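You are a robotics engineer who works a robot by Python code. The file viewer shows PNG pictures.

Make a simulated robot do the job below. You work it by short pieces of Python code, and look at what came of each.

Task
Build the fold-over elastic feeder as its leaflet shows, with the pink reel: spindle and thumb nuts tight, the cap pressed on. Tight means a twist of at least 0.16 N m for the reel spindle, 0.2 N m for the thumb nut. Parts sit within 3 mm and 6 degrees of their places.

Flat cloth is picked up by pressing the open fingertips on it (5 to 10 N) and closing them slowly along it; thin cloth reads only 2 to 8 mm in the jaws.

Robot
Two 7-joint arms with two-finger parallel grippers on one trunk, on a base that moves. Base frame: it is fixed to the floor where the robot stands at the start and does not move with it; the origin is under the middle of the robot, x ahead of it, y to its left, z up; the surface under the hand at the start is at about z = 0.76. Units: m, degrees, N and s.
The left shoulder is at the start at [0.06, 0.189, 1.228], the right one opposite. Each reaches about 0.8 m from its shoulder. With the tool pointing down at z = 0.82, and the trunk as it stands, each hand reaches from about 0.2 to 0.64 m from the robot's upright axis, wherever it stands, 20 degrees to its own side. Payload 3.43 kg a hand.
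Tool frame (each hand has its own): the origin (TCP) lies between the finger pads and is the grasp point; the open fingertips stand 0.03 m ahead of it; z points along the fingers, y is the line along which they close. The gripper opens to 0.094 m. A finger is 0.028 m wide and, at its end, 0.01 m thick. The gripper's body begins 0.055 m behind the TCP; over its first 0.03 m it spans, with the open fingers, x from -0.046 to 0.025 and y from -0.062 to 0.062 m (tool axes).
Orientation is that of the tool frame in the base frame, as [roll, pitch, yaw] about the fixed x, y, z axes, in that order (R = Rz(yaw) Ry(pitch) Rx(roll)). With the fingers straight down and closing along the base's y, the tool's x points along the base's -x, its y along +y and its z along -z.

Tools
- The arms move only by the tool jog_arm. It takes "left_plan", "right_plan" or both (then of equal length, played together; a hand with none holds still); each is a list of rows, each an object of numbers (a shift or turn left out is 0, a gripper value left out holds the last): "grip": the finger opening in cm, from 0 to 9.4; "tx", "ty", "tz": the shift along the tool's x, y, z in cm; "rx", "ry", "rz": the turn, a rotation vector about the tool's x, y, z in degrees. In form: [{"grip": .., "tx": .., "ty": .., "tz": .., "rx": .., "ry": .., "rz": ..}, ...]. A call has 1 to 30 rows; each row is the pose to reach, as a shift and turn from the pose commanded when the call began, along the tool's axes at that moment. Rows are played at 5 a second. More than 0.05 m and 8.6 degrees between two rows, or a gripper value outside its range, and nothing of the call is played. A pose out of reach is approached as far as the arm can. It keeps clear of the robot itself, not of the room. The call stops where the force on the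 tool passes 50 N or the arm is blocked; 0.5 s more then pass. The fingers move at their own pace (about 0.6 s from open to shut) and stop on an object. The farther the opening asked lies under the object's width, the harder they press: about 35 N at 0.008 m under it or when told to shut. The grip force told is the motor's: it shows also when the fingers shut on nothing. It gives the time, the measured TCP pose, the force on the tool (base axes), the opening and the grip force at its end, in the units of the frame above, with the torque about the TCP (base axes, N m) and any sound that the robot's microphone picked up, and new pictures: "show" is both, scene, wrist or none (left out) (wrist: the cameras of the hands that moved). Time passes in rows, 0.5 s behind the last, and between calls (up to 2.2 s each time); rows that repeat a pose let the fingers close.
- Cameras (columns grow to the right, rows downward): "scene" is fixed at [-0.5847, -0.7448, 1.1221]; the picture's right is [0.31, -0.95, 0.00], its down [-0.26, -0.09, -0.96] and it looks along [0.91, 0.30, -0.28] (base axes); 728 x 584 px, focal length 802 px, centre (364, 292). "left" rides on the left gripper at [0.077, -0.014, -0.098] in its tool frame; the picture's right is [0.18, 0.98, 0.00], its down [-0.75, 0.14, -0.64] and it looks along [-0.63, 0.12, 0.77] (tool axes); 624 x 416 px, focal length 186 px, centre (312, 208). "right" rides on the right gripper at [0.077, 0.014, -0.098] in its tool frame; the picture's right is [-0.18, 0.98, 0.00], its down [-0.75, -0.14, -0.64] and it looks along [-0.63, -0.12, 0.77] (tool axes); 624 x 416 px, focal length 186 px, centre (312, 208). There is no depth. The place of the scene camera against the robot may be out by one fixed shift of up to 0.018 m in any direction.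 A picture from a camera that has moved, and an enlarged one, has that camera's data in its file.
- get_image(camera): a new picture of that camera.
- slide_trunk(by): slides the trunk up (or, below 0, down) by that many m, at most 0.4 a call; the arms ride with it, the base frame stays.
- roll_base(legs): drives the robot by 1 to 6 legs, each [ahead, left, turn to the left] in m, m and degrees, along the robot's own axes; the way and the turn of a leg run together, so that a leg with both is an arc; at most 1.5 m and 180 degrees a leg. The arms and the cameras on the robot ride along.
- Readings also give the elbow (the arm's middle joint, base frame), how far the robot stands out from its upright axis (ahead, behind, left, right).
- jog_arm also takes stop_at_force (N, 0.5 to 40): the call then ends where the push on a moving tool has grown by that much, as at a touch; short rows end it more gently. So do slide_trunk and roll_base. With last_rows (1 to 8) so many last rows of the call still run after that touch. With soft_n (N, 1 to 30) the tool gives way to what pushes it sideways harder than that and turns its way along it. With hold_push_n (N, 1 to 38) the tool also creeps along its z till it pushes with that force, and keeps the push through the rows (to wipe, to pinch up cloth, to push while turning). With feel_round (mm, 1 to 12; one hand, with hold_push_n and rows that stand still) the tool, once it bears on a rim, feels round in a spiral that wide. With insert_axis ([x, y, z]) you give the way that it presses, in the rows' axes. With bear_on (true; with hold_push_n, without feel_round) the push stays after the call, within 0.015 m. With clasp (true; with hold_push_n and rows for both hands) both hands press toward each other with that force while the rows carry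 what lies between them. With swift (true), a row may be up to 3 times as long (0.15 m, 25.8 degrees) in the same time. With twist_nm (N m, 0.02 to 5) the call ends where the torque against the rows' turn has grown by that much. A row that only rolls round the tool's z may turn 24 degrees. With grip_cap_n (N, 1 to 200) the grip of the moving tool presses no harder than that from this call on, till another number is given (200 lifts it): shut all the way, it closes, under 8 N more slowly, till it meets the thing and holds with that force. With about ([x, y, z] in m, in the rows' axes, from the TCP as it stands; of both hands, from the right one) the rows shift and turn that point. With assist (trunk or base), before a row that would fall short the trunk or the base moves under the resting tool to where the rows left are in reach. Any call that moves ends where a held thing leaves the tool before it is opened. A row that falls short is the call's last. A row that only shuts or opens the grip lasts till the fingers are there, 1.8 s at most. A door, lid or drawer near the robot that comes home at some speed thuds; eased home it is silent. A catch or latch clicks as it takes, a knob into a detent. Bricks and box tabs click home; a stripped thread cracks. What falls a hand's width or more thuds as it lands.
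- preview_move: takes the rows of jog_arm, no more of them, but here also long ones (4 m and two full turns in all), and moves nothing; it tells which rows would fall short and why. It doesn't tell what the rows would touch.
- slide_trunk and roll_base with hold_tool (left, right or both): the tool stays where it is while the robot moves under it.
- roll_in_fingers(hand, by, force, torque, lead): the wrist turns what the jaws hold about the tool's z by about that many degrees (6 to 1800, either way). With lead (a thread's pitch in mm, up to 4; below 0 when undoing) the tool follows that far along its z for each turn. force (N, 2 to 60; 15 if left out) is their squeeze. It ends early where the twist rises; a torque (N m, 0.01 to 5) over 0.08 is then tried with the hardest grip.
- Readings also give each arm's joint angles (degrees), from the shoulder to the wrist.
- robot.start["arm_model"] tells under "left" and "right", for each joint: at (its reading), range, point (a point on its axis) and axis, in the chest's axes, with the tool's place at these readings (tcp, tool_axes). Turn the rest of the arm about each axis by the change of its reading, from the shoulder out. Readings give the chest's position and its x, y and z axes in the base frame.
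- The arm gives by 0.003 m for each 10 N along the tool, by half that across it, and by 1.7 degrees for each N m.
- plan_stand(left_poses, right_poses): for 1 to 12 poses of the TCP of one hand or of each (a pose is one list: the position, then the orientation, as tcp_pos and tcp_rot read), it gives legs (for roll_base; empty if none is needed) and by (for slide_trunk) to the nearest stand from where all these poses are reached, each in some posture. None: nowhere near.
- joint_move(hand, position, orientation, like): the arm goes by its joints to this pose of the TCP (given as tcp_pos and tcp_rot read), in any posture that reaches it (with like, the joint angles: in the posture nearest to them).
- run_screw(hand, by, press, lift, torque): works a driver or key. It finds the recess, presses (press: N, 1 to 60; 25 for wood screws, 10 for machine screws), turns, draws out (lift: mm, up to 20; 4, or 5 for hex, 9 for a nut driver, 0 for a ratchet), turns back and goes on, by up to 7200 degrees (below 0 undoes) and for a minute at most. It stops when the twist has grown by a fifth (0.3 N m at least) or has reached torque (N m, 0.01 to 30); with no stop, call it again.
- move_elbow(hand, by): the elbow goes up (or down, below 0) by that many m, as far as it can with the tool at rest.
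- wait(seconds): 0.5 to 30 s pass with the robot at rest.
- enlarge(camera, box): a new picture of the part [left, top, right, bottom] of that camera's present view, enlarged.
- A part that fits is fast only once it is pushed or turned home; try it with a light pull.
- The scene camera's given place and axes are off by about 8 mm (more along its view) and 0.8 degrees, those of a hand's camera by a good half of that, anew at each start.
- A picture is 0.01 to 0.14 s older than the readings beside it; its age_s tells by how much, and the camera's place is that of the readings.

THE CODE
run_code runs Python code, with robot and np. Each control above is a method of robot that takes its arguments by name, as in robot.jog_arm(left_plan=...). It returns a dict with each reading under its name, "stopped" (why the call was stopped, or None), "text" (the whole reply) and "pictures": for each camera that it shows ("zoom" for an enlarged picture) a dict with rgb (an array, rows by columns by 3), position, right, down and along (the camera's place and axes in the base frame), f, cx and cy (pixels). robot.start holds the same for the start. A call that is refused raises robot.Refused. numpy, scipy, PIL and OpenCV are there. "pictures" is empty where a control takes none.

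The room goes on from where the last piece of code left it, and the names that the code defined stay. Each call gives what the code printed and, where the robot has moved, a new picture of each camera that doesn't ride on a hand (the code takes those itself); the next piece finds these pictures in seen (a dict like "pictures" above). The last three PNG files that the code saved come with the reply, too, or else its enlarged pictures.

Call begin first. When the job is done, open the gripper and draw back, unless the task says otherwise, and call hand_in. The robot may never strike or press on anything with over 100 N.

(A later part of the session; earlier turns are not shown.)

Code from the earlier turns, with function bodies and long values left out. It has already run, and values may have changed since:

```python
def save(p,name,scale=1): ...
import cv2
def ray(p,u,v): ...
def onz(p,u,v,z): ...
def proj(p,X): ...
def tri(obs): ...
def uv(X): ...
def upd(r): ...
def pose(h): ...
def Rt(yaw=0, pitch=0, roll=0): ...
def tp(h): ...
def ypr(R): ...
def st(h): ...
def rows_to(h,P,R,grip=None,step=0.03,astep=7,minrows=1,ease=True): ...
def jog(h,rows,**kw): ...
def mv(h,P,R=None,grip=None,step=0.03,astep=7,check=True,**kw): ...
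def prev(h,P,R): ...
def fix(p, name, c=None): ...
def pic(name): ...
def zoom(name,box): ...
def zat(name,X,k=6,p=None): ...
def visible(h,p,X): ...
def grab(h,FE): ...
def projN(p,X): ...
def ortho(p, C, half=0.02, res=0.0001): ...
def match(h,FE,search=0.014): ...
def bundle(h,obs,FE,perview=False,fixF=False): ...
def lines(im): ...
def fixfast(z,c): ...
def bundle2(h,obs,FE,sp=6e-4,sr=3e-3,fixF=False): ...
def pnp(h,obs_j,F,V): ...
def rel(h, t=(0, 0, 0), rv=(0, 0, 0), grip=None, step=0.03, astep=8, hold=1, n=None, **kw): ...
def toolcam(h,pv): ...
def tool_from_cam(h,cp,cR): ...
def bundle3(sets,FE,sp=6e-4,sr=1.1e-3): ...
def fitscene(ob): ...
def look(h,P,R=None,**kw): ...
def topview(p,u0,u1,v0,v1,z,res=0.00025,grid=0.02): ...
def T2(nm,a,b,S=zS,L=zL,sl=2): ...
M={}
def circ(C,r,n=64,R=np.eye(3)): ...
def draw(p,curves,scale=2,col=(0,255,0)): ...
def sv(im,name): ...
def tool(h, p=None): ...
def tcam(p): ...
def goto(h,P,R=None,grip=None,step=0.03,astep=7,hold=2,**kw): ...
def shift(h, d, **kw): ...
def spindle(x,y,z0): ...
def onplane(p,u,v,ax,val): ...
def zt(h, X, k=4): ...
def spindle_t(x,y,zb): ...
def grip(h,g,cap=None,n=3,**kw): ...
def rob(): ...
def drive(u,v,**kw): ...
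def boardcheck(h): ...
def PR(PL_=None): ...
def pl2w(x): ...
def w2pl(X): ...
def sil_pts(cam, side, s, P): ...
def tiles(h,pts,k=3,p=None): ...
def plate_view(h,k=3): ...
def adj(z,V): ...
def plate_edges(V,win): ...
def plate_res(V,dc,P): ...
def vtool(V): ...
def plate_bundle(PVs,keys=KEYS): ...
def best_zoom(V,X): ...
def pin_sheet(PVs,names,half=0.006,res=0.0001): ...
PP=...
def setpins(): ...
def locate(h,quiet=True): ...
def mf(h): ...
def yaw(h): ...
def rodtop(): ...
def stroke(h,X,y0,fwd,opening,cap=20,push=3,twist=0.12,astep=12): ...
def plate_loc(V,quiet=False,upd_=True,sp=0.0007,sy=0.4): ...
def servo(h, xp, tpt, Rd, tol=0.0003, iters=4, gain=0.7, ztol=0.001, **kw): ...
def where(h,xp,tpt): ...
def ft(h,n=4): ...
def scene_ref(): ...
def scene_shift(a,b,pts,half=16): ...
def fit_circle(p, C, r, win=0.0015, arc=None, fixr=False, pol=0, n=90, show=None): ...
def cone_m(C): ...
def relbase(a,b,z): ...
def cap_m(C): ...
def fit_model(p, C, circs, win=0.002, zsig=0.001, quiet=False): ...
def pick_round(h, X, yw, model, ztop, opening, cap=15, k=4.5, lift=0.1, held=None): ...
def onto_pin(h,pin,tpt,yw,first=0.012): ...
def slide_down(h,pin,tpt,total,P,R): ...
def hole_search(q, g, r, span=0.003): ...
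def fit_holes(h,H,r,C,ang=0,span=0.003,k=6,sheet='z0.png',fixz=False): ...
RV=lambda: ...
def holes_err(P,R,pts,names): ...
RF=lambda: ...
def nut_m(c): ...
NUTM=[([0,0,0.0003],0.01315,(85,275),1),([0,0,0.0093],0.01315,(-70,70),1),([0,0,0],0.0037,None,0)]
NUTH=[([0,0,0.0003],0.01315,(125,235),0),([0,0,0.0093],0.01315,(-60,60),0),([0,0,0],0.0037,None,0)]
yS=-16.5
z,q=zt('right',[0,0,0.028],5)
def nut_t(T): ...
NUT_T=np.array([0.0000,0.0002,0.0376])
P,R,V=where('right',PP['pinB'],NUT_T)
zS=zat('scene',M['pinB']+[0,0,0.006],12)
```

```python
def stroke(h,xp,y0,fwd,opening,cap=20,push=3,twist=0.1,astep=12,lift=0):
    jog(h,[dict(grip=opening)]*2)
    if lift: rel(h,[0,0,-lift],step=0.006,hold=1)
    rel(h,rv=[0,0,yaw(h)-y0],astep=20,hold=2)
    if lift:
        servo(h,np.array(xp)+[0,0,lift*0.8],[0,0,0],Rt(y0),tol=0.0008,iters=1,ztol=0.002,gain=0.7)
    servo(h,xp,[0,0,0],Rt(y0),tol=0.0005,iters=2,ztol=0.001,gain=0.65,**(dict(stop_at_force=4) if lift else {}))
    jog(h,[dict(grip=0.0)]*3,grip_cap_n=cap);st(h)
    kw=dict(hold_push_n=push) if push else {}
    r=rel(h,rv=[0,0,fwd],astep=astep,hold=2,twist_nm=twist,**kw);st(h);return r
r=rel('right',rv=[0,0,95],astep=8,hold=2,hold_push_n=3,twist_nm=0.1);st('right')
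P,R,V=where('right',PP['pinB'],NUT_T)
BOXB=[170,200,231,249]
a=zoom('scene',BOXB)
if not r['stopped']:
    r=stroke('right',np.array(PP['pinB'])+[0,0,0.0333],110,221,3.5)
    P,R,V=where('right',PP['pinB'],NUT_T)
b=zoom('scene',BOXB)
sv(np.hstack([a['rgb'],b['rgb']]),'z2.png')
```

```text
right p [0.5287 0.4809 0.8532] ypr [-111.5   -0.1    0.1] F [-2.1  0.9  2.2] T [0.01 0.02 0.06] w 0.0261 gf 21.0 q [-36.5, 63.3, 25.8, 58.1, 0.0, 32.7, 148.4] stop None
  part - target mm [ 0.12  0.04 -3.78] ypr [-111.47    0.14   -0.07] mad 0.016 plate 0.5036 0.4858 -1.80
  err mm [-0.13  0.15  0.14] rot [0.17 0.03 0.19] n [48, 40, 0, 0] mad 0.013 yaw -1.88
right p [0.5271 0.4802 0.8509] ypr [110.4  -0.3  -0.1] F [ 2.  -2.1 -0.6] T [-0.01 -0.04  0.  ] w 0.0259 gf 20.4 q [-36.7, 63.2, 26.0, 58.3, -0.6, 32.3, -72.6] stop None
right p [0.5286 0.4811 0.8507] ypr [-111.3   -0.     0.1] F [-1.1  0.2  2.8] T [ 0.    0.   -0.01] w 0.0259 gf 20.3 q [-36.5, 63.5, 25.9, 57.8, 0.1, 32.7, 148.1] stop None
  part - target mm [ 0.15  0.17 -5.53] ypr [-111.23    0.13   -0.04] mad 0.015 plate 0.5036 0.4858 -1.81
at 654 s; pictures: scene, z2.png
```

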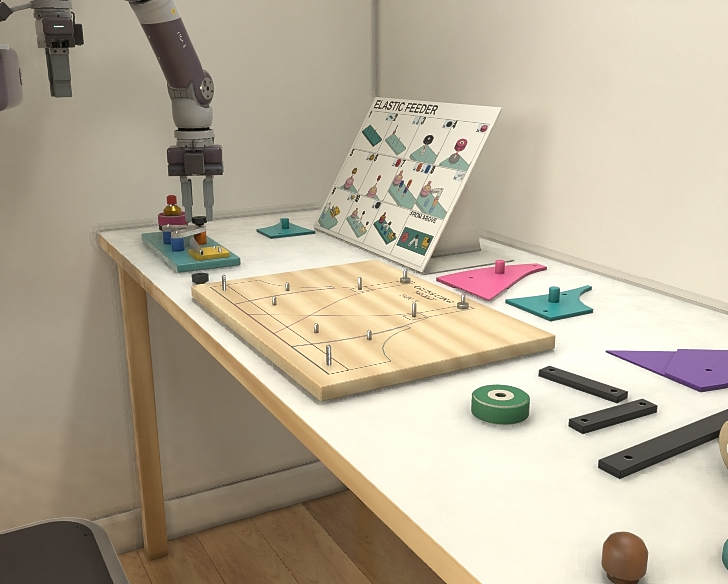

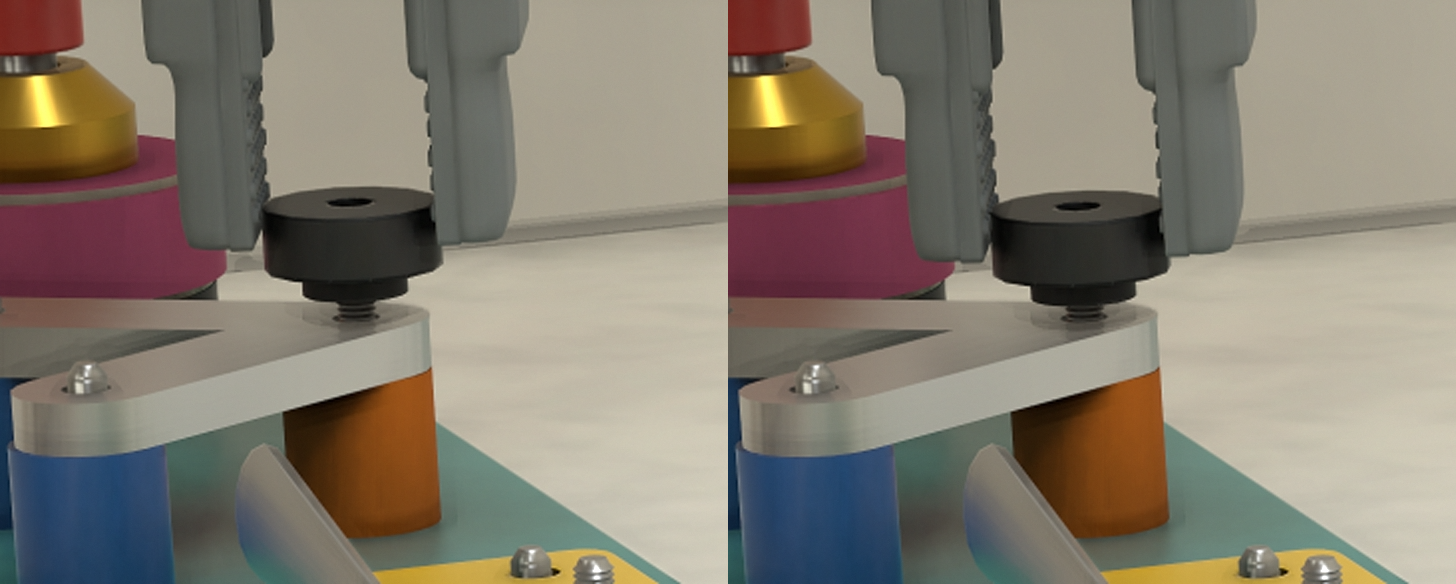

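```python
def nuttop(box,x0,x1,y0,y1):
    z=zoom('scene',box);g=z['rgb'].astype(float).mean(2)[y0:y1,x0:x1].mean(1);d=np.diff(g);i=np.argmin(d);j=np.arange(max(i-2,0),min(i+3,len(d)));w=np.clip(-d[j],0,None)
    return y0+(j*w).sum()/w.sum(),z
print(nuttop(BOXB,335,365,170,202)[0])
zt_=0.0318
for i in range(8):
    r=stroke('right',np.array(PP['pinB'])+[0,0,zt_],110,221,3.5,astep=12 if i<4 else 8,push=2.5)
    t,z=nuttop(BOXB,335,365,175,222);print('nut top px %.1f'%t)
    zt_=max(zt_-0.0007,0.028)
    if r['stopped']: break
save(z,'z2.png',1.4)
```

```text
189.9528137450199
  err mm [-0.61 -1.04  0.78] rot [-0.26 -0.22 -0.19] n [48, 40, 0, 0] mad 0.011 yaw -1.83
  err mm [ 0.4  -0.39  0.91] rot [-0.2  -0.24 -0.47] n [49, 40, 0, 0] mad 0.017 yaw -1.95
  err mm [ 0.65  0.47 -0.28] rot [-0.26 -0.28  0.13] n [49, 40, 0, 0] mad 0.015 yaw -1.85
right p [0.5275 0.4806 0.8492] ypr [110.2  -0.3  -0.4] F [ 1.2 -0.4 -0.2] T [-0.01 -0.13  0.05] w 0.0252 gf 20.2 q [-36.6, 63.2, 26.2, 58.2, -0.7, 32.2, -72.6] stop None
right p [0.528  0.4802 0.8486] ypr [-111.    -0.3    0. ] F [-1.2  5.1  2.1] T [0.18 0.06 0.02] w 0.0252 gf 20.3 q [-36.4, 63.5, 26.1, 57.9, 0.3, 32.2, 147.7] stop None
nut top px 193.8
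  err mm [-0.26 -0.06  0.76] rot [0.05 0.04 0.73] n [47, 40, 0, 0] mad 0.014 yaw -1.80
  err mm [-0.23  0.16  0.19] rot [0.14 0.01 0.17] n [47, 40, 0, 0] mad 0.013 yaw -1.79
right p [0.5275 0.4803 0.8486] ypr [110.    0.4  -0. ] F [1.2 3.8 0.1] T [-0.01  0.09 -0.03] w 0.025 gf 20.3 q [-36.3, 63.6, 26.0, 58.0, 0.6, 32.3, -73.8] stop None
right p [0.5266 0.4807 0.8471] ypr [-111.1    0.2    0.1] F [-1.2 -0.2  3.5] T [ 0.04 -0.13  0.03] w 0.025 gf 20.6 q [-36.5, 63.9, 25.8, 57.6, -0.3, 32.6, 148.4] stop None
nut top px 197.8
  err mm [-0.17 -0.9   0.13] rot [-0.2  -0.16  0.05] n [48, 40, 0, 0] mad 0.014 yaw -1.84
  err mm [0.09 0.82 0.07] rot [-0.3  -0.22 -0.18] n [48, 39, 0, 0] mad 0.015 yaw -1.76
  err mm [0.06 0.75 0.01] rot [-0.31 -0.22 -0.19] n [48, 39, 0, 0] mad 0.017 yaw -1.76
right p [0.5278 0.4808 0.8478] ypr [109.8  -0.    0. ] F [1.8 0.5 2.3] T [ 0.03 -0.02 -0.01] w 0.0255 gf 20.5 q [-36.5, 63.8, 25.9, 57.8, 0.0, 32.6, -72.8] stop None
right p [0.5276 0.4819 0.8467] ypr [-111.5   -0.3   -0.1] F [-0.5  2.7  2.5] T [0.06 0.04 0.04] w 0.025 gf 19.1 q [-36.3, 63.8, 25.9, 57.9, 0.6, 32.2, 147.7] stop None
nut top px 201.7
  err mm [-0.97  0.35  0.3 ] rot [ 0.28 -0.09  0.46] n [47, 39, 0, 0] mad 0.011 yaw -1.88
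  err mm [-0.55  0.5   0.24] rot [ 0.25 -0.1   0.29] n [47, 39, 0, 0] mad 0.011 yaw -1.79
  err mm [0.44 0.34 0.03] rot [ 0.19 -0.08  0.23] n [48, 39, 0, 0] mad 0.015 yaw -1.83
right p [0.5281 0.4814 0.8465] ypr [110.1  -0.2  -0.2] F [2.4 1.4 2.2] T [ 0.06 -0.12  0.  ] w 0.0257 gf 20.1 q [-36.7, 63.9, 25.9, 57.8, -0.4, 32.3, -72.8] stop None
right p [0.5275 0.4806 0.846 ] ypr [-110.7    0.2   -0.1] F [3.1 1.9 1.5] T [ 0.05 -0.01  0.07] w 0.0257 gf 19.3 q [-36.5, 63.9, 26.0, 57.5, -0.2, 32.6, 147.9] stop None
nut top px 205.6
  err mm [ 0.27 -0.34  1.24] rot [ 0.31 -0.04  0.02] n [47, 39, 0, 0] mad 0.015 yaw -1.78
  err mm [1.08 1.96 0.32] rot [-0.41 -0.14 -0.05] n [47, 39, 0, 0] mad 0.015 yaw -1.78
  err mm [ 0.35 -1.26  0.63] rot [ 0.07  0.25 -0.19] n [46, 38, 0, 0] mad 0.010 yaw -1.86
right p [0.5284 0.4816 0.8455] ypr [110.   -0.2   0.1] F [ 1.7 -1.3  0.2] T [-0.06 -0.08  0.  ] w 0.0257 gf 20.6 q [-36.7, 64.3, 25.7, 57.3, -0.4, 32.7, -72.4] stop None
right p [0.5279 0.4805 0.8449] ypr [-111.5    0.6    0.1] F [ 2.5 -3.   3.7] T [-0.07 -0.06  0.01] w 0.0258 gf 18.8 q [-36.7, 64.6, 25.6, 57.0, -0.7, 33.1, 149.1] stop None
nut top px 209.5
  err mm [0.2  0.73 1.16] rot [0.12 0.3  0.69] n [47, 40, 0, 0] mad 0.014 yaw -1.74
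  err mm [ 0.17 -1.22  0.71] rot [ 0.29  0.24 -0.  ] n [48, 38, 0, 0] mad 0.017 yaw -1.86
  err mm [-0.14  0.08 -0.67] rot [0.17 0.33 0.02] n [48, 39, 0, 0] mad 0.013 yaw -1.83
right p [0.5271 0.4813 0.8448] ypr [110.    0.1   0. ] F [-0.7  2.3 -0.1] T [ 0.04 -0.01 -0.03] w 0.0258 gf 20.8 q [-36.5, 64.3, 25.8, 57.5, 0.1, 32.4, -73.2] stop None
  >> stopped in row 3 (right hand): the torque grew by the amount asked; the commanded pose is now the measured one
right p [0.5274 0.4811 0.8451] ypr [102.3  -0.    0.1] F [-0.6 -2.3  0.1] T [-0.   -0.04 -0.06] w 0.0257 gf 19.5 q [-36.5, 64.4, 25.7, 57.3, 0.2, 32.6, -65.5] stop stopped in row 3 (right hand): the torque grew by the amount asked; the commanded pose is now the measured one
nut top px 209.5
at 719 s; pictures: scene, z2.png
```

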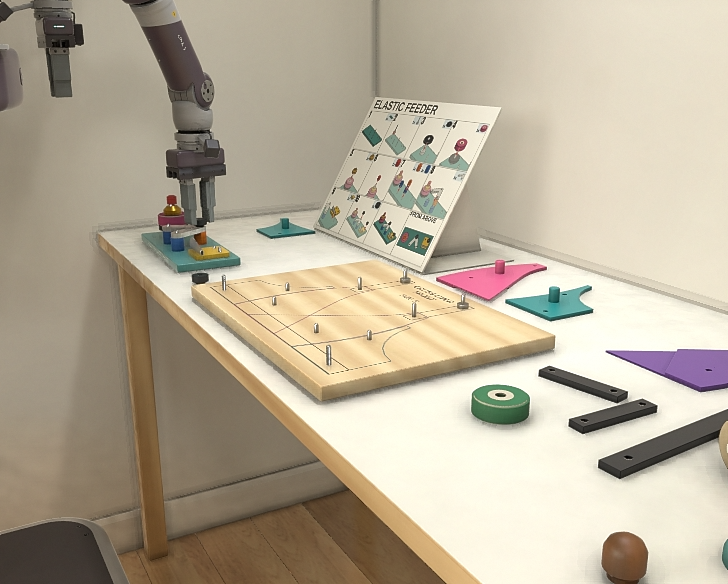

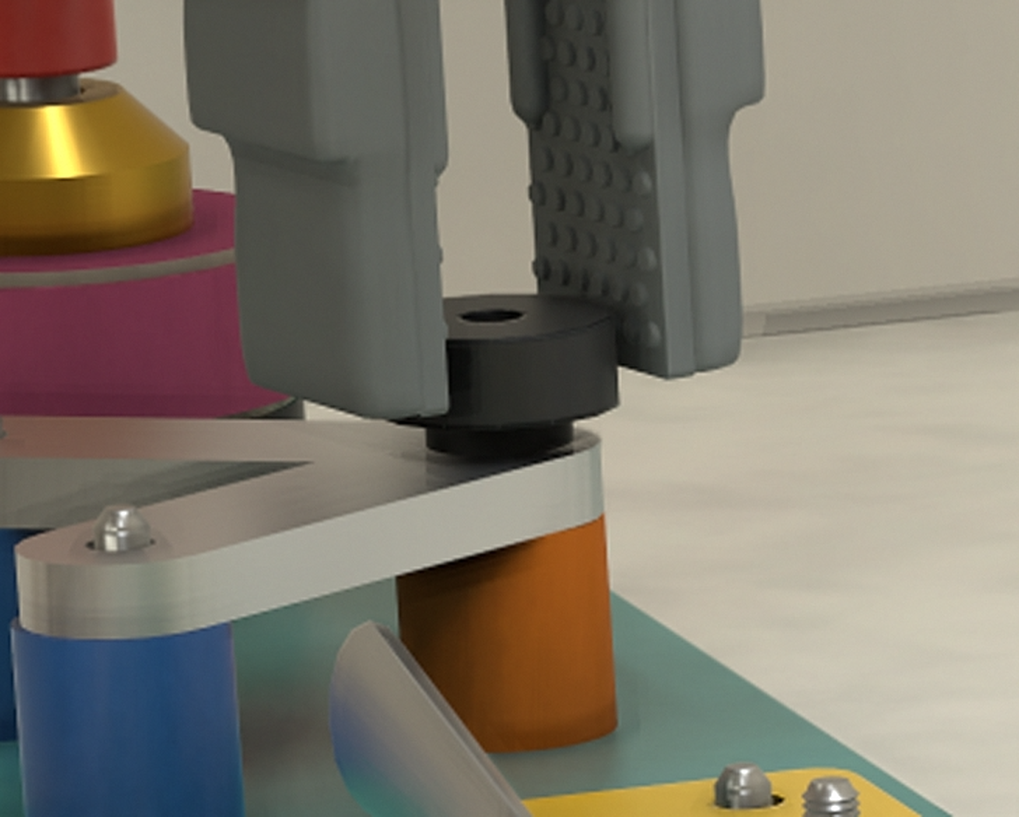

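```python
def tighten(h,target,maxsteps=20):
    ref=scene_ref();pts=[pl2w([-0.055,0.14,-0.004]),pl2w([-0.055,-0.14,-0.006])];last=0
    for i in range(maxsteps):
        a=2 if last>0.09 else 5
        r=rel(h,rv=[0,0,a],n=2,hold=1)
        F,T=ft(h,4);sh=scene_shift(ref,scene_ref(),pts);last=T[2]
        if abs(sh).max()>0.1: print('     plate shift',sh)
        if T[2]>target or abs(sh).max()>1.5 or 'heard' in r['text']: break
    return T[2]
grip('right',0,cap=35,n=3)
tighten('right',0.31,14)
t,z=nuttop(BOXB,335,365,175,222);print('nut top px %.1f'%t);save(z,'z2.png',1.4)
```

```text
right p [0.5273 0.4812 0.8451] ypr [102.2  -0.    0.1] F [ 3.  -1.4 -0.1] T [-0.05  0.06 -0.05] w 0.0254 gf 33.8 q [-36.5, 64.3, 25.7, 57.4, 0.1, 32.6, -65.3] stop None
  F [ 1.34 -2.54  0.12] T [-0.141  0.118 -0.042] yaw 97.2 w 0.0253 gf 33.6
  F [ 1.96 -1.23  0.25] T [-0.07  -0.032  0.087] yaw 92.5 w 0.0248 gf 32.7
  F [-1.66 -0.1   0.09] T [ 0.016 -0.078  0.11 ] yaw 87.7 w 0.0247 gf 32.9
  F [ 1.25 -2.04  0.13] T [-0.06  -0.154  0.11 ] yaw 85.7 w 0.0247 gf 32.7
  F [ 2.08 -1.84  0.1 ] T [-0.037 -0.066  0.177] yaw 83.6 w 0.0247 gf 32.1
  F [ 2.   -1.87 -0.07] T [-0.049 -0.05   0.225] yaw 81.6 w 0.0247 gf 32.2
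  F [0.17 2.67 0.01] T [0.065 0.004 0.252] yaw 79.8 w 0.0247 gf 32.6
  F [-0.5   3.    0.02] T [ 0.05  -0.063  0.245] yaw 78.0 w 0.0247 gf 32.8
  F [ 2.29 -1.64 -0.03] T [0.007 0.021 0.25 ] yaw 76.1 w 0.0247 gf 32.9
  F [ 2.52 -1.55  0.09] T [-0.006 -0.016  0.27 ] yaw 73.8 w 0.0247 gf 32.8
  F [ 3.12  0.4  -0.09] T [-0.01  -0.04   0.277] yaw 71.7 w 0.0247 gf 32.5
  F [ 3.21  0.16 -0.04] T [ 0.021 -0.029  0.382] yaw 70.1 w 0.0248 gf 32.8
nut top px 209.7
at 753 s; pictures: scene, z2.png
```

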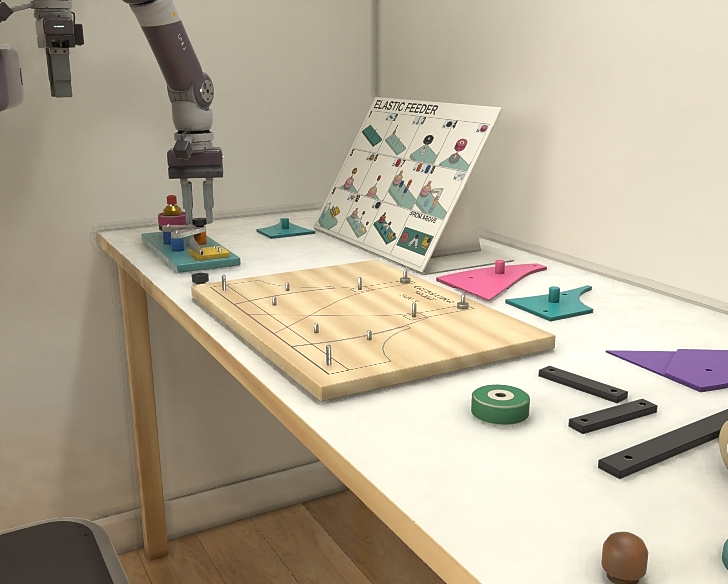

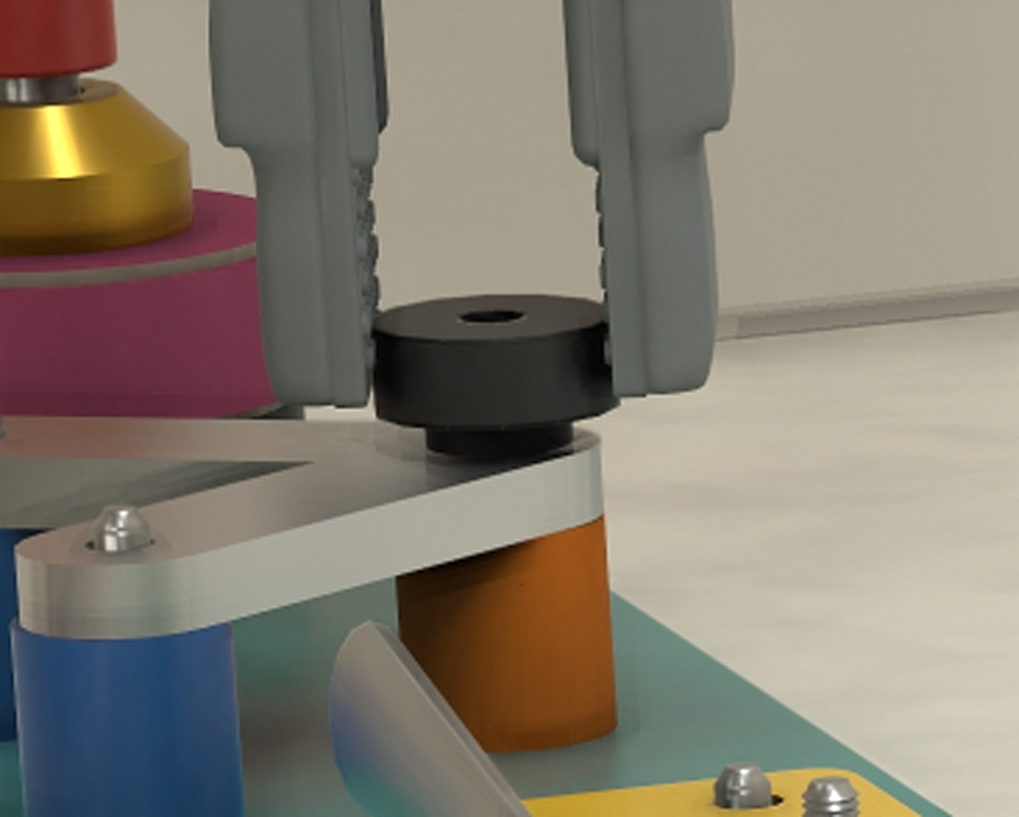

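```python
jog('right',[dict(grip=3.6)]*3)
rel('right',[0,0,-0.06],step=0.012);st('right')
C=pick_round('right',M['nut1'],0,NUTM,0.0215,3.8,cap=20,held=NUTH)
```

```text
right p [0.5273 0.4791 0.9052] ypr [69.6 -0.   0. ] F [0.6 0.1 0.1] T [-0.01  0.01 -0.01] w 0.0358 gf 0.1 q [-36.5, 54.1, 26.5, 64.2, 0.0, 35.1, -32.8] stop None
right p [0.4622 0.2728 0.8152] ypr [-0.  -0.1  0. ] F [-0.6 -0.3 -0.9] T [-0.05 -0.02  0.  ] w 0.0382 gf 0.1 q [-13.6, 47.6, 46.2, 82.6, 0.6, 3.6, 13.3] stop None
  model [ 2.36  2.03 39.59] inl 0.57
  model [ 0.12  0.2  22.12] inl 0.62
right p [0.4597 0.2745 0.797 ] ypr [-0.  -0.1 -0.1] F [0.6 0.6 2.3] T [ 0.01  0.04 -0.03] w 0.0258 gf 20.8 q [-14.0, 50.9, 46.3, 80.1, -1.5, 2.7, 15.9] stop None
right p [0.4596 0.273  0.8973] ypr [-0.  -0.1 -0.1] F [-0.1 -0.1  0.6] T [ 0.01 -0.04  0.03] w 0.0258 gf 20.7 q [-13.9, 31.5, 44.8, 94.5, -0.6, 9.3, 14.8] stop None
  model [ 1.16  0.34 21.69] inl 0.57
at 767 s; pictures: scene, z0.png
```

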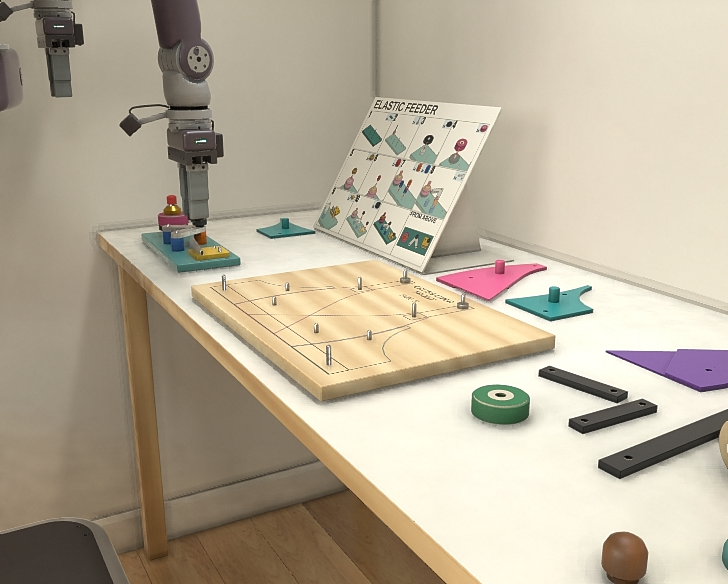

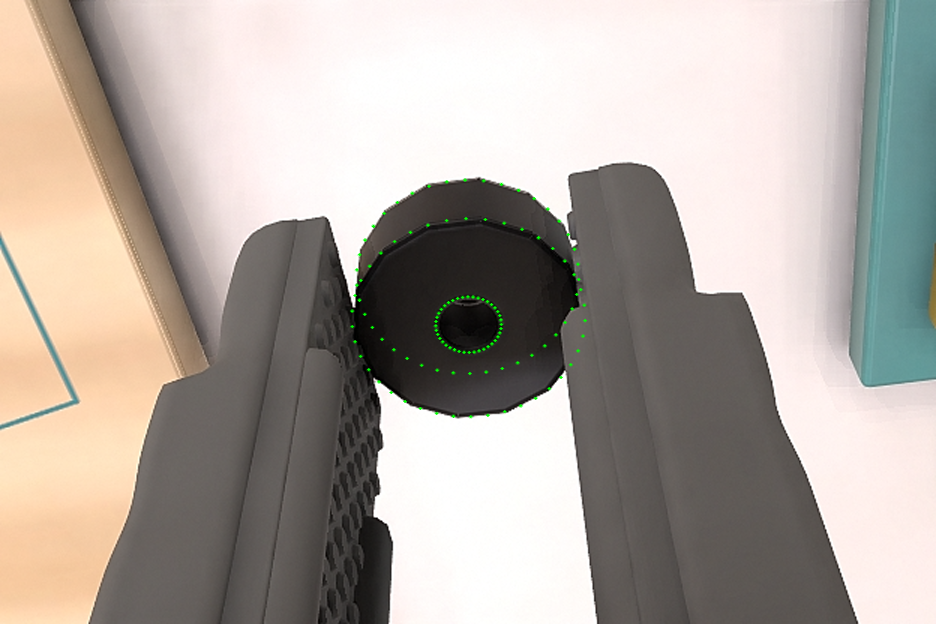

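```python
NUT_T=np.array([-0.0001,0.0002,0.0373]);yS=-18.3
goto('right',[*M['ft'][:2],0.88],Rt(yS),step=0.02)
goto('right',M['ft']+[0,0,0.0373+0.012],Rt(yS),step=0.01,stop_at_force=4);st('right')
P,R,V=servo('right',np.array(PP['ft'])+[0,0,0.0035],NUT_T,Rt(yS),tol=0.00025,iters=6,gain=0.6)
BOXF=[190,222,251,271]
zS=zoom('scene',BOXF);save(zS,'z2.png',1.6)
```

```text
right p [0.5296 0.3672 0.8413] ypr [-18.6  -0.1  -0.3] F [-0.1 -0.3  0.3] T [-0.01  0.01 -0.02] w 0.0258 gf 20.7 q [-24.0, 54.6, 34.2, 70.0, -0.4, 21.4, 43.4] stop None
  err mm [-1.48  1.86 -8.2 ] rot [-0.24  0.   -0.3 ] n [24, 53, 33, 0] mad 0.013 yaw -1.81
  err mm [-0.98  1.13 -1.15] rot [-0.27 -0.02 -0.26] n [24, 51, 30, 0] mad 0.015 yaw -1.78
  err mm [-0.36 -0.02 -0.44] rot [-0.28 -0.11 -0.26] n [26, 50, 29, 0] mad 0.015 yaw -1.78
  err mm [-0.34 -0.04 -0.45] rot [-0.28 -0.11 -0.26] n [26, 51, 29, 0] mad 0.016 yaw -1.78
  err mm [-0.37 -0.05 -0.44] rot [-0.28 -0.13 -0.25] n [26, 51, 28, 0] mad 0.011 yaw -1.79
  err mm [ 0.21 -0.24 -0.58] rot [-0.29 -0.11 -0.25] n [26, 51, 29, 0] mad 0.014 yaw -1.78
  err mm [ 0.19 -0.23 -0.56] rot [-0.29 -0.12 -0.25] n [26, 51, 29, 0] mad 0.012 yaw -1.77
at 775 s; pictures: scene, z2.png
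```

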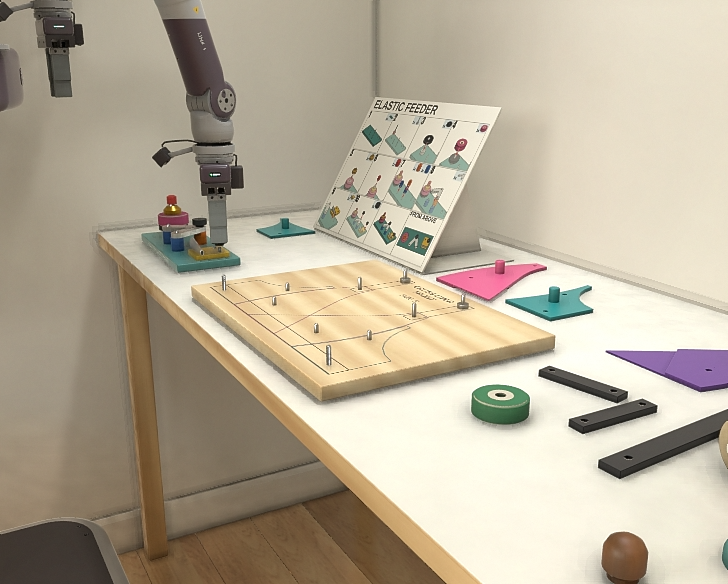

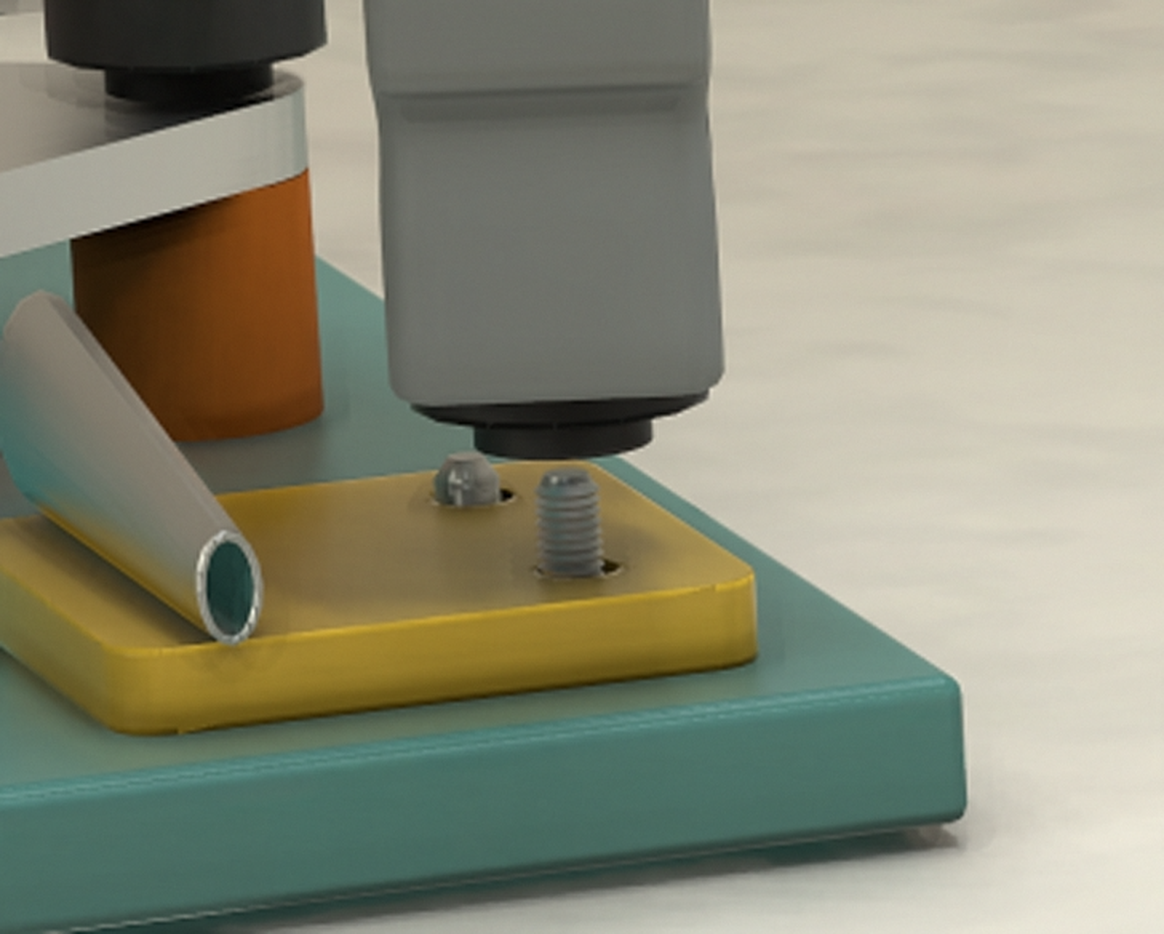

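```python
r=rel('right',[0,0,0.011],step=0.0005,hold=2,stop_at_force=3);st('right')
P,R,V=where('right',PP['ft'],NUT_T)
zS=zoom('scene',BOXF);save(zS,'z2.png',1.4)
```

```text
>> stopped in row 17 (right hand): the force on the tool changed by as much as was asked; the commanded pose now lies on the row's line, as far along as the tool got
right p [0.5265 0.3687 0.826 ] ypr [-18.6  -0.2  -0.3] F [ 0.1 -0.1 -1.6] T [-0.01 -0.01  0.02] w 0.0258 gf 20.1 q [-24.3, 57.3, 34.1, 68.2, -0.2, 20.6, 43.6] stop stopped in row 17 (right hand): the force on the tool changed by as much as was asked; the commanded pose now lies on the row's line, as far along as the tool got
  part - target mm [-0.29  0.01 -3.81] ypr [-18.57  -0.13  -0.23] mad 0.011 plate 0.5035 0.4860 -1.83
at 779 s; pictures: scene, z2.png
```

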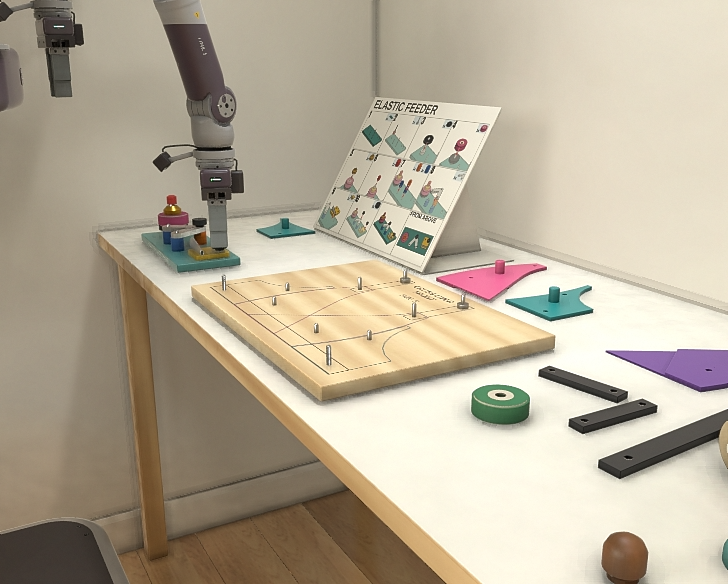

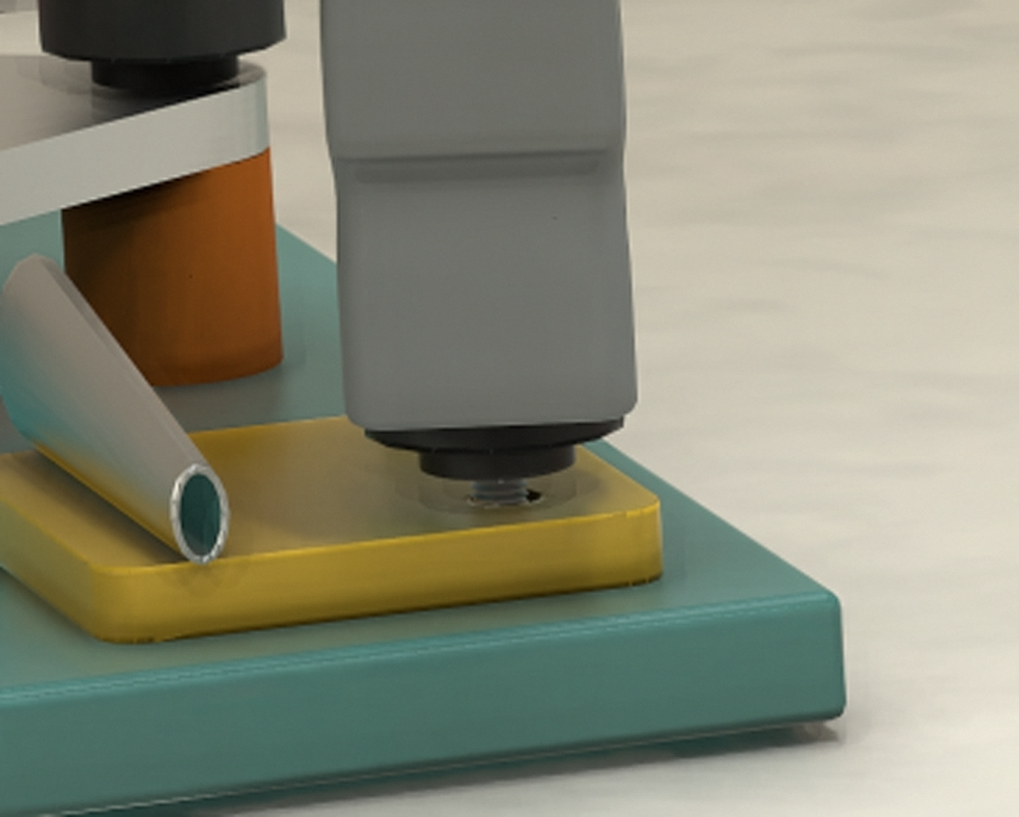

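```python
r=rel('right',rv=[0,0,yaw('right')+92],astep=6,hold=2,hold_push_n=3,twist_nm=0.1);st('right')
P,R,V=where('right',PP['ft'],NUT_T)
zS=zoom('scene',BOXF);save(zS,'z2.png',1.4)
z,q=zt('right',[0,0,0.03],3);save(z,'z1.png',1.5)
print(prev('right',tp('right')[0]+[0,0,0.012],Rt(40)))
```

```text
right p [0.5265 0.3689 0.8257] ypr [-91.9   0.7   0.1] F [ 0.8 -1.4  2.3] T [-0.07  0.03 -0.01] w 0.0254 gf 19.8 q [-24.6, 57.3, 34.4, 68.0, -1.5, 20.5, 118.3] stop None
  part - target mm [ 0.06 -0.07 -4.21] ypr [-91.9    0.57   0.09] mad 0.014 plate 0.5036 0.4861 -1.83
every row is in reach
at 782 s; pictures: scene, z2.png, z1.png
```

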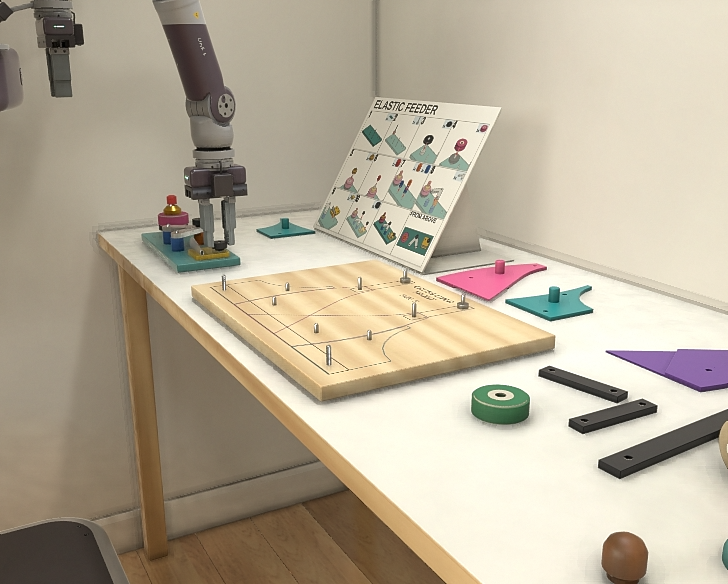

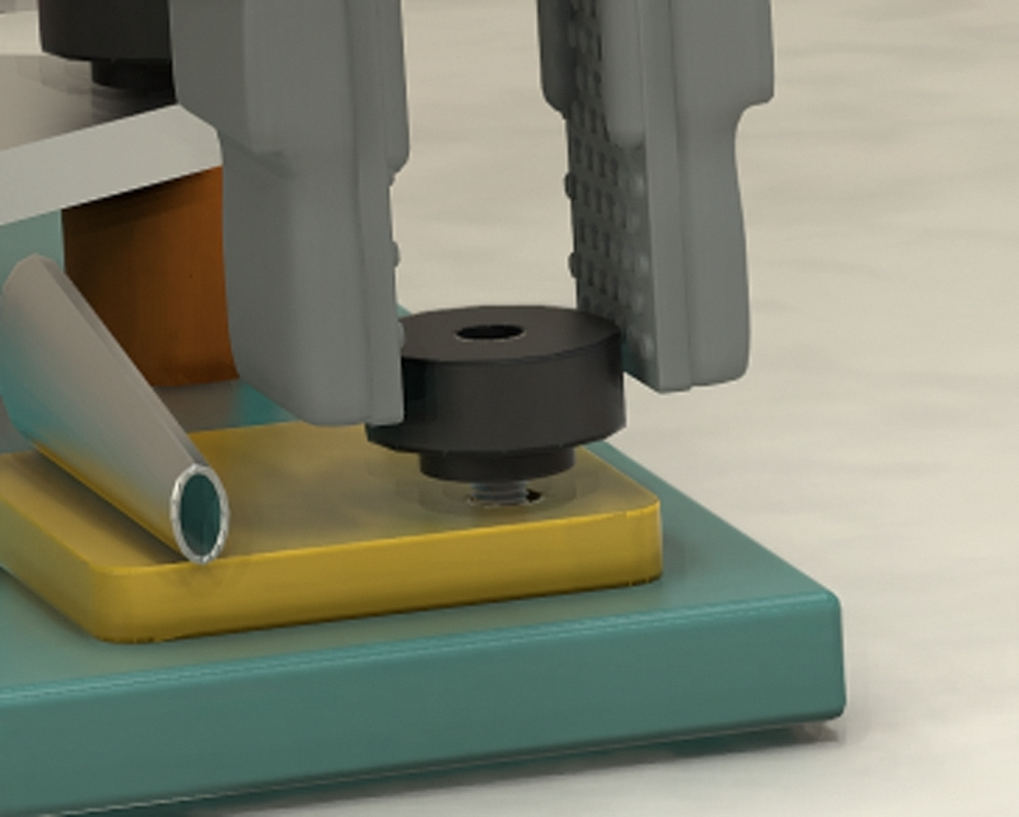

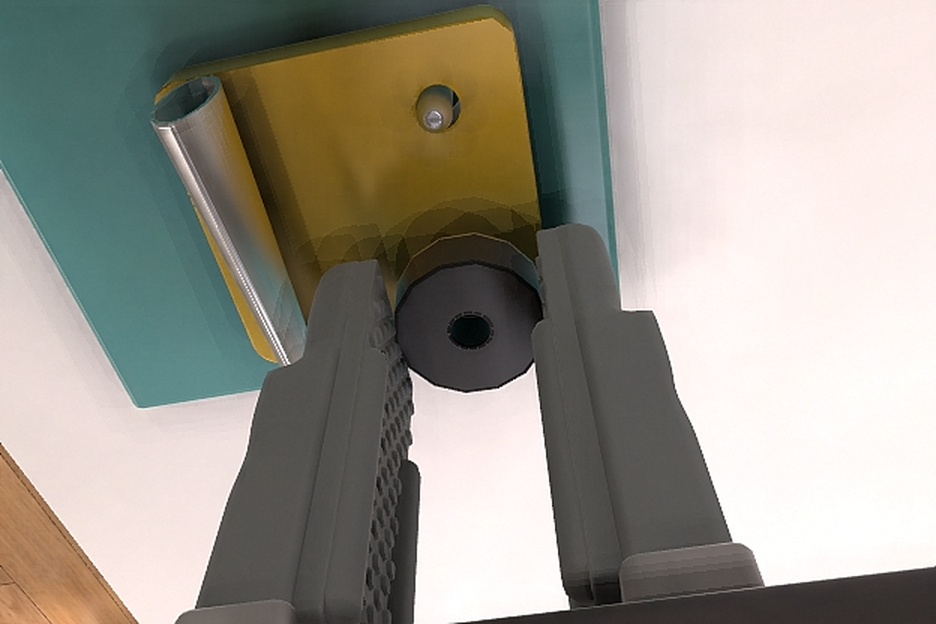

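```python
print(nuttop(BOXF,335,365,205,232)[0])
zt_=0.0322
for i in range(2):
    r=stroke('right',np.array(PP['ft'])+[0,0,zt_],170,262,3.3,astep=12,push=2.5,lift=0.014)
    t,z=nuttop(BOXF,335,365,205,236);print('nut top px %.1f'%t)
    zt_=max(zt_-0.0008,0.0288)
    if r['stopped']: break
save(z,'z2.png',1.4)
```

```text
217.4885836272508
  err mm [ 0.11  0.29 -1.12] rot [0.09 0.22 0.22] n [46, 90, 13, 13] mad 0.018 yaw -1.87
  err mm [  0.11   0.29 -12.3 ] rot [0.08 0.23 0.23] n [46, 90, 13, 13] mad 0.019 yaw -1.87
  err mm [-0.27 -0.23 -2.01] rot [0.04 0.2  0.1 ] n [42, 90, 11, 13] mad 0.020 yaw -1.72
  err mm [ 0.49 -0.34 -0.13] rot [0.03 0.19 0.  ] n [42, 89, 11, 13] mad 0.019 yaw -1.80
right p [0.5268 0.3678 0.827 ] ypr [169.9  -0.    0.3] F [ 2.2 -0.8 -0.5] T [-0.01 -0.05  0.02] w 0.0263 gf 17.4 q [-24.4, 57.5, 33.6, 68.9, -0.4, 20.0, -144.8] stop None
right p [0.5262 0.3693 0.8246] ypr [-91.9   0.5   0. ] F [2.1 0.  1.1] T [-0.   -0.03  0.04] w 0.0263 gf 17.6 q [-24.5, 57.3, 34.6, 67.8, -1.0, 20.3, 117.8] stop None
nut top px 222.3
  err mm [ 0.9  -0.14 -2.58] rot [-0.09  0.27  0.3 ] n [46, 90, 13, 13] mad 0.020 yaw -1.80
  err mm [ 0.51  0.27 -0.58] rot [-0.1   0.28  0.03] n [46, 90, 13, 13] mad 0.018 yaw -1.75
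  err mm [  0.5    0.27 -11.78] rot [-0.1   0.28  0.03] n [46, 90, 13, 13] mad 0.014 yaw -1.76
  err mm [ 0.41  0.61 -0.6 ] rot [-0.12  0.25 -0.08] n [43, 90, 11, 13] mad 0.020 yaw -1.86
  err mm [-0.37  0.13 -0.62] rot [-0.1   0.27  0.03] n [43, 89, 10, 13] mad 0.018 yaw -1.75
right p [0.5273 0.3692 0.8253] ypr [169.9   0.1   0.1] F [-0.9  0.8  2.3] T [ 0.01 -0.02  0.01] w 0.0259 gf 17.4 q [-24.2, 57.8, 33.5, 68.3, 0.3, 20.5, -145.7] stop None
right p [0.5274 0.3697 0.8254] ypr [-92.2   0.2  -0.4] F [-2.4  1.2  2.6] T [ 0.    0.04 -0.03] w 0.0256 gf 20.8 q [-24.4, 57.8, 34.0, 67.7, -0.1, 20.8, 117.1] stop None
nut top px 227.3
at 809 s; pictures: scene, z2.png
```

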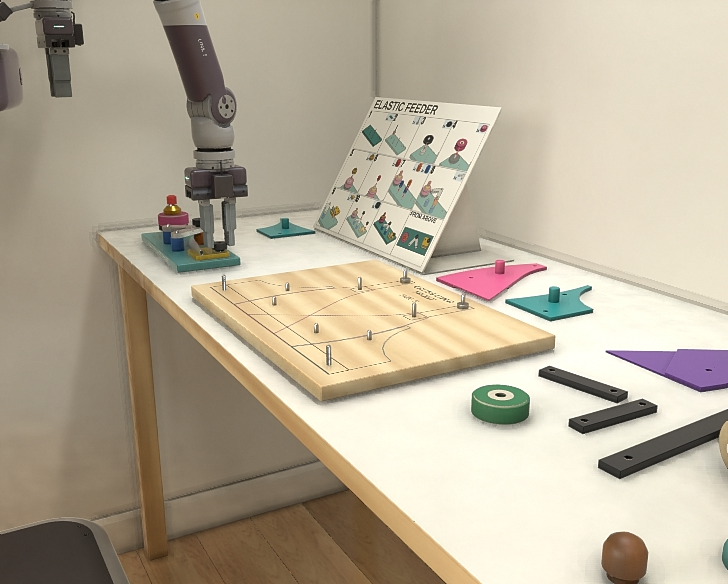

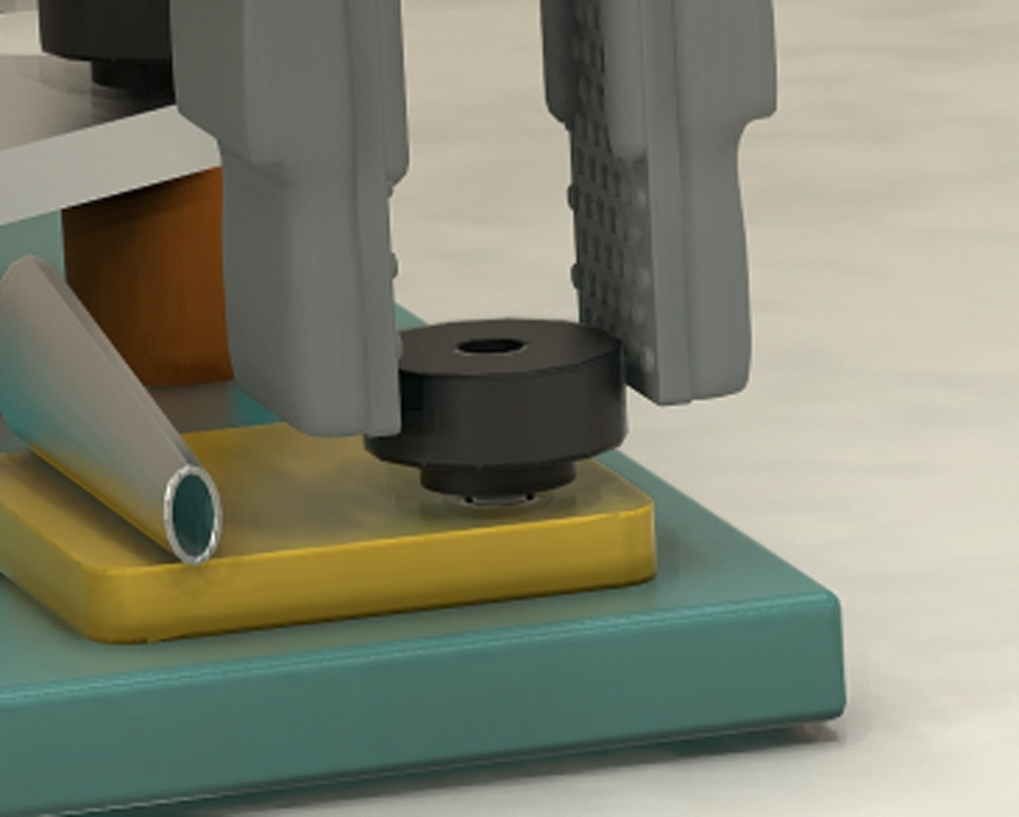

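```python
def foldpos():
    z=zoom('scene',BOXF);return z
f0=foldpos()
def fshift():
    A=f0['rgb'].astype(np.float32);B=foldpos()['rgb'].astype(np.float32);out=[]
    for (x0,y0,x1,y1) in[(108,335,168,410),(575,425,625,520)]:
        res=cv2.matchTemplate(B[y0-12:y1+12,x0-12:x1+12],A[y0:y1,x0:x1],cv2.TM_CCOEFF_NORMED);_,mx,_,(x,y)=cv2.minMaxLoc(res);out.append(round((x-12)/6.9,2))
    return out
def strokeF(zt_,cap=20,astep=12):
    h='right';xp=np.array(PP['ft'])+[0,0,zt_]
    jog(h,[dict(grip=2.95)]*2);rel(h,[0,0,-0.015],step=0.005,hold=1);a=fshift()
    rel(h,rv=[0,0,yaw(h)-170],astep=20,hold=2,grip=3.4)
    servo(h,xp+[0,0,0.011],[0,0,0],Rt(170),tol=0.0008,iters=1,ztol=0.002)
    servo(h,xp,[0,0,0],Rt(170),tol=0.0004,iters=3,ztol=0.001,gain=0.65,stop_at_force=4)
    jog(h,[dict(grip=0.0)]*3,grip_cap_n=cap);b=fshift()
    r=rel(h,rv=[0,0,262],astep=astep,hold=2,twist_nm=0.1,hold_push_n=2.5);st(h)
    print('folder, plate shift mm: after opening',a,'after grip',b,'after turn',fshift());return r
zt_=0.0308
for i in range(5):
    r=strokeF(zt_,astep=12 if i<2 else 10)
    t,z=nuttop(BOXF,335,365,215,256);print('nut top px %.1f'%t)
    zt_=max(zt_-0.0007,0.029)
    if r['stopped']: break
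save(z,'z2.png',1.4)
```

```text
err mm [-0.36 -0.35 -4.05] rot [0.2  0.4  0.31] n [46, 90, 13, 13] mad 0.020 yaw -1.74
  err mm [-0.56  0.4  -0.43] rot [-0.08 -0.19  0.08] n [46, 89, 12, 13] mad 0.018 yaw -1.80
  err mm [ -0.55   0.42 -11.41] rot [-0.09 -0.19  0.08] n [46, 90, 12, 13] mad 0.022 yaw -1.81
  err mm [ 0.02 -0.13 -1.08] rot [-0.05 -0.2   0.14] n [43, 90, 10, 13] mad 0.017 yaw -1.74
  err mm [-0.11  0.24  0.24] rot [-0.07 -0.17  0.22] n [43, 90, 10, 13] mad 0.021 yaw -1.65
right p [0.527  0.369  0.8247] ypr [-92.3   0.1   0.2] F [1.7 0.1 1.6] T [ 0.07 -0.04  0.05] w 0.0251 gf 20.3 q [-24.4, 57.3, 35.2, 67.3, -0.9, 20.1, 118.1] stop None
folder, plate shift mm: after opening [0.0, 0.0] after grip [0.0, 0.0] after turn [0.0, 0.0]
nut top px 232.2
  err mm [ 0.32  0.78 -2.81] rot [0.26 0.08 0.03] n [47, 90, 13, 13] mad 0.018 yaw -1.82
  err mm [0.46 0.13 0.13] rot [ 0.27  0.09 -0.15] n [44, 90, 12, 13] mad 0.016 yaw -1.77
  err mm [  0.47   0.13 -10.87] rot [ 0.27  0.09 -0.15] n [44, 90, 12, 13] mad 0.015 yaw -1.76
  err mm [ 0.38  0.03 -0.36] rot [ 0.26  0.05 -0.15] n [43, 89, 10, 13] mad 0.017 yaw -1.77
right p [0.5258 0.3686 0.8234] ypr [-92.5  -0.    0.2] F [-0.9  0.8  3.2] T [0.04 0.11 0.03] w 0.0259 gf 20.1 q [-24.3, 57.4, 35.2, 67.1, -0.2, 20.2, 117.4] stop None
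folder, plate shift mm: after opening [0.0, 0.0] after grip [0.0, 0.0] after turn [0.0, 0.0]
nut top px 237.2
  err mm [-0.33  0.54 -3.3 ] rot [0.23 0.1  0.14] n [46, 89, 12, 13] mad 0.019 yaw -1.87
  err mm [-0.31 -0.48 -1.43] rot [ 0.18  0.12 -0.06] n [47, 89, 12, 13] mad 0.019 yaw -1.77
  err mm [ -0.3   -0.48 -12.38] rot [ 0.17  0.12 -0.06] n [47, 89, 12, 13] mad 0.020 yaw -1.76
  err mm [-0.26 -0.21 -0.33] rot [ 0.17  0.13 -0.08] n [43, 88, 10, 13] mad 0.019 yaw -1.76
right p [0.5256 0.369  0.8226] ypr [-92.    0.2   0.3] F [ 0.8 -0.8  3.4] T [-0.   -0.1   0.03] w 0.0259 gf 20.6 q [-24.5, 57.3, 35.4, 67.1, -1.3, 20.0, 118.1] stop None
folder, plate shift mm: after opening [0.0, 0.0] after grip [0.0, 0.0] after turn [0.0, 0.0]
nut top px 241.8
  err mm [ 0.15  0.05 -3.62] rot [0.22 0.24 0.55] n [47, 89, 13, 13] mad 0.021 yaw -1.74
  err mm [ 0.03  0.13 -0.73] rot [ 0.15  0.02 -0.27] n [45, 90, 12, 13] mad 0.018 yaw -1.81
  err mm [  0.03   0.14 -11.78] rot [ 0.14 -0.01 -0.27] n [45, 90, 12, 13] mad 0.021 yaw -1.81
  err mm [ 0.38 -0.02 -0.79] rot [ 0.14 -0.02 -0.13] n [43, 89, 10, 13] mad 0.019 yaw -1.66
  >> stopped in row 5 (right hand): the torque grew by the amount asked; the commanded pose is now the measured one
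right p [0.5265 0.3695 0.8226] ypr [131.4  -0.1   0.3] F [-1.7 -0.8  0.1] T [ 0.01 -0.    0.01] w 0.0252 gf 19.2 q [-24.4, 57.7, 34.4, 67.7, -0.5, 20.3, -106.2] stop stopped in row 5 (right hand): the torque grew by the amount asked; the commanded pose is now the measured one
folder, plate shift mm: after opening [0.0, 0.0] after grip [0.0, 0.0] after turn [0.0, 0.0]
nut top px 231.5
at 862 s; pictures: scene, z2.png
```

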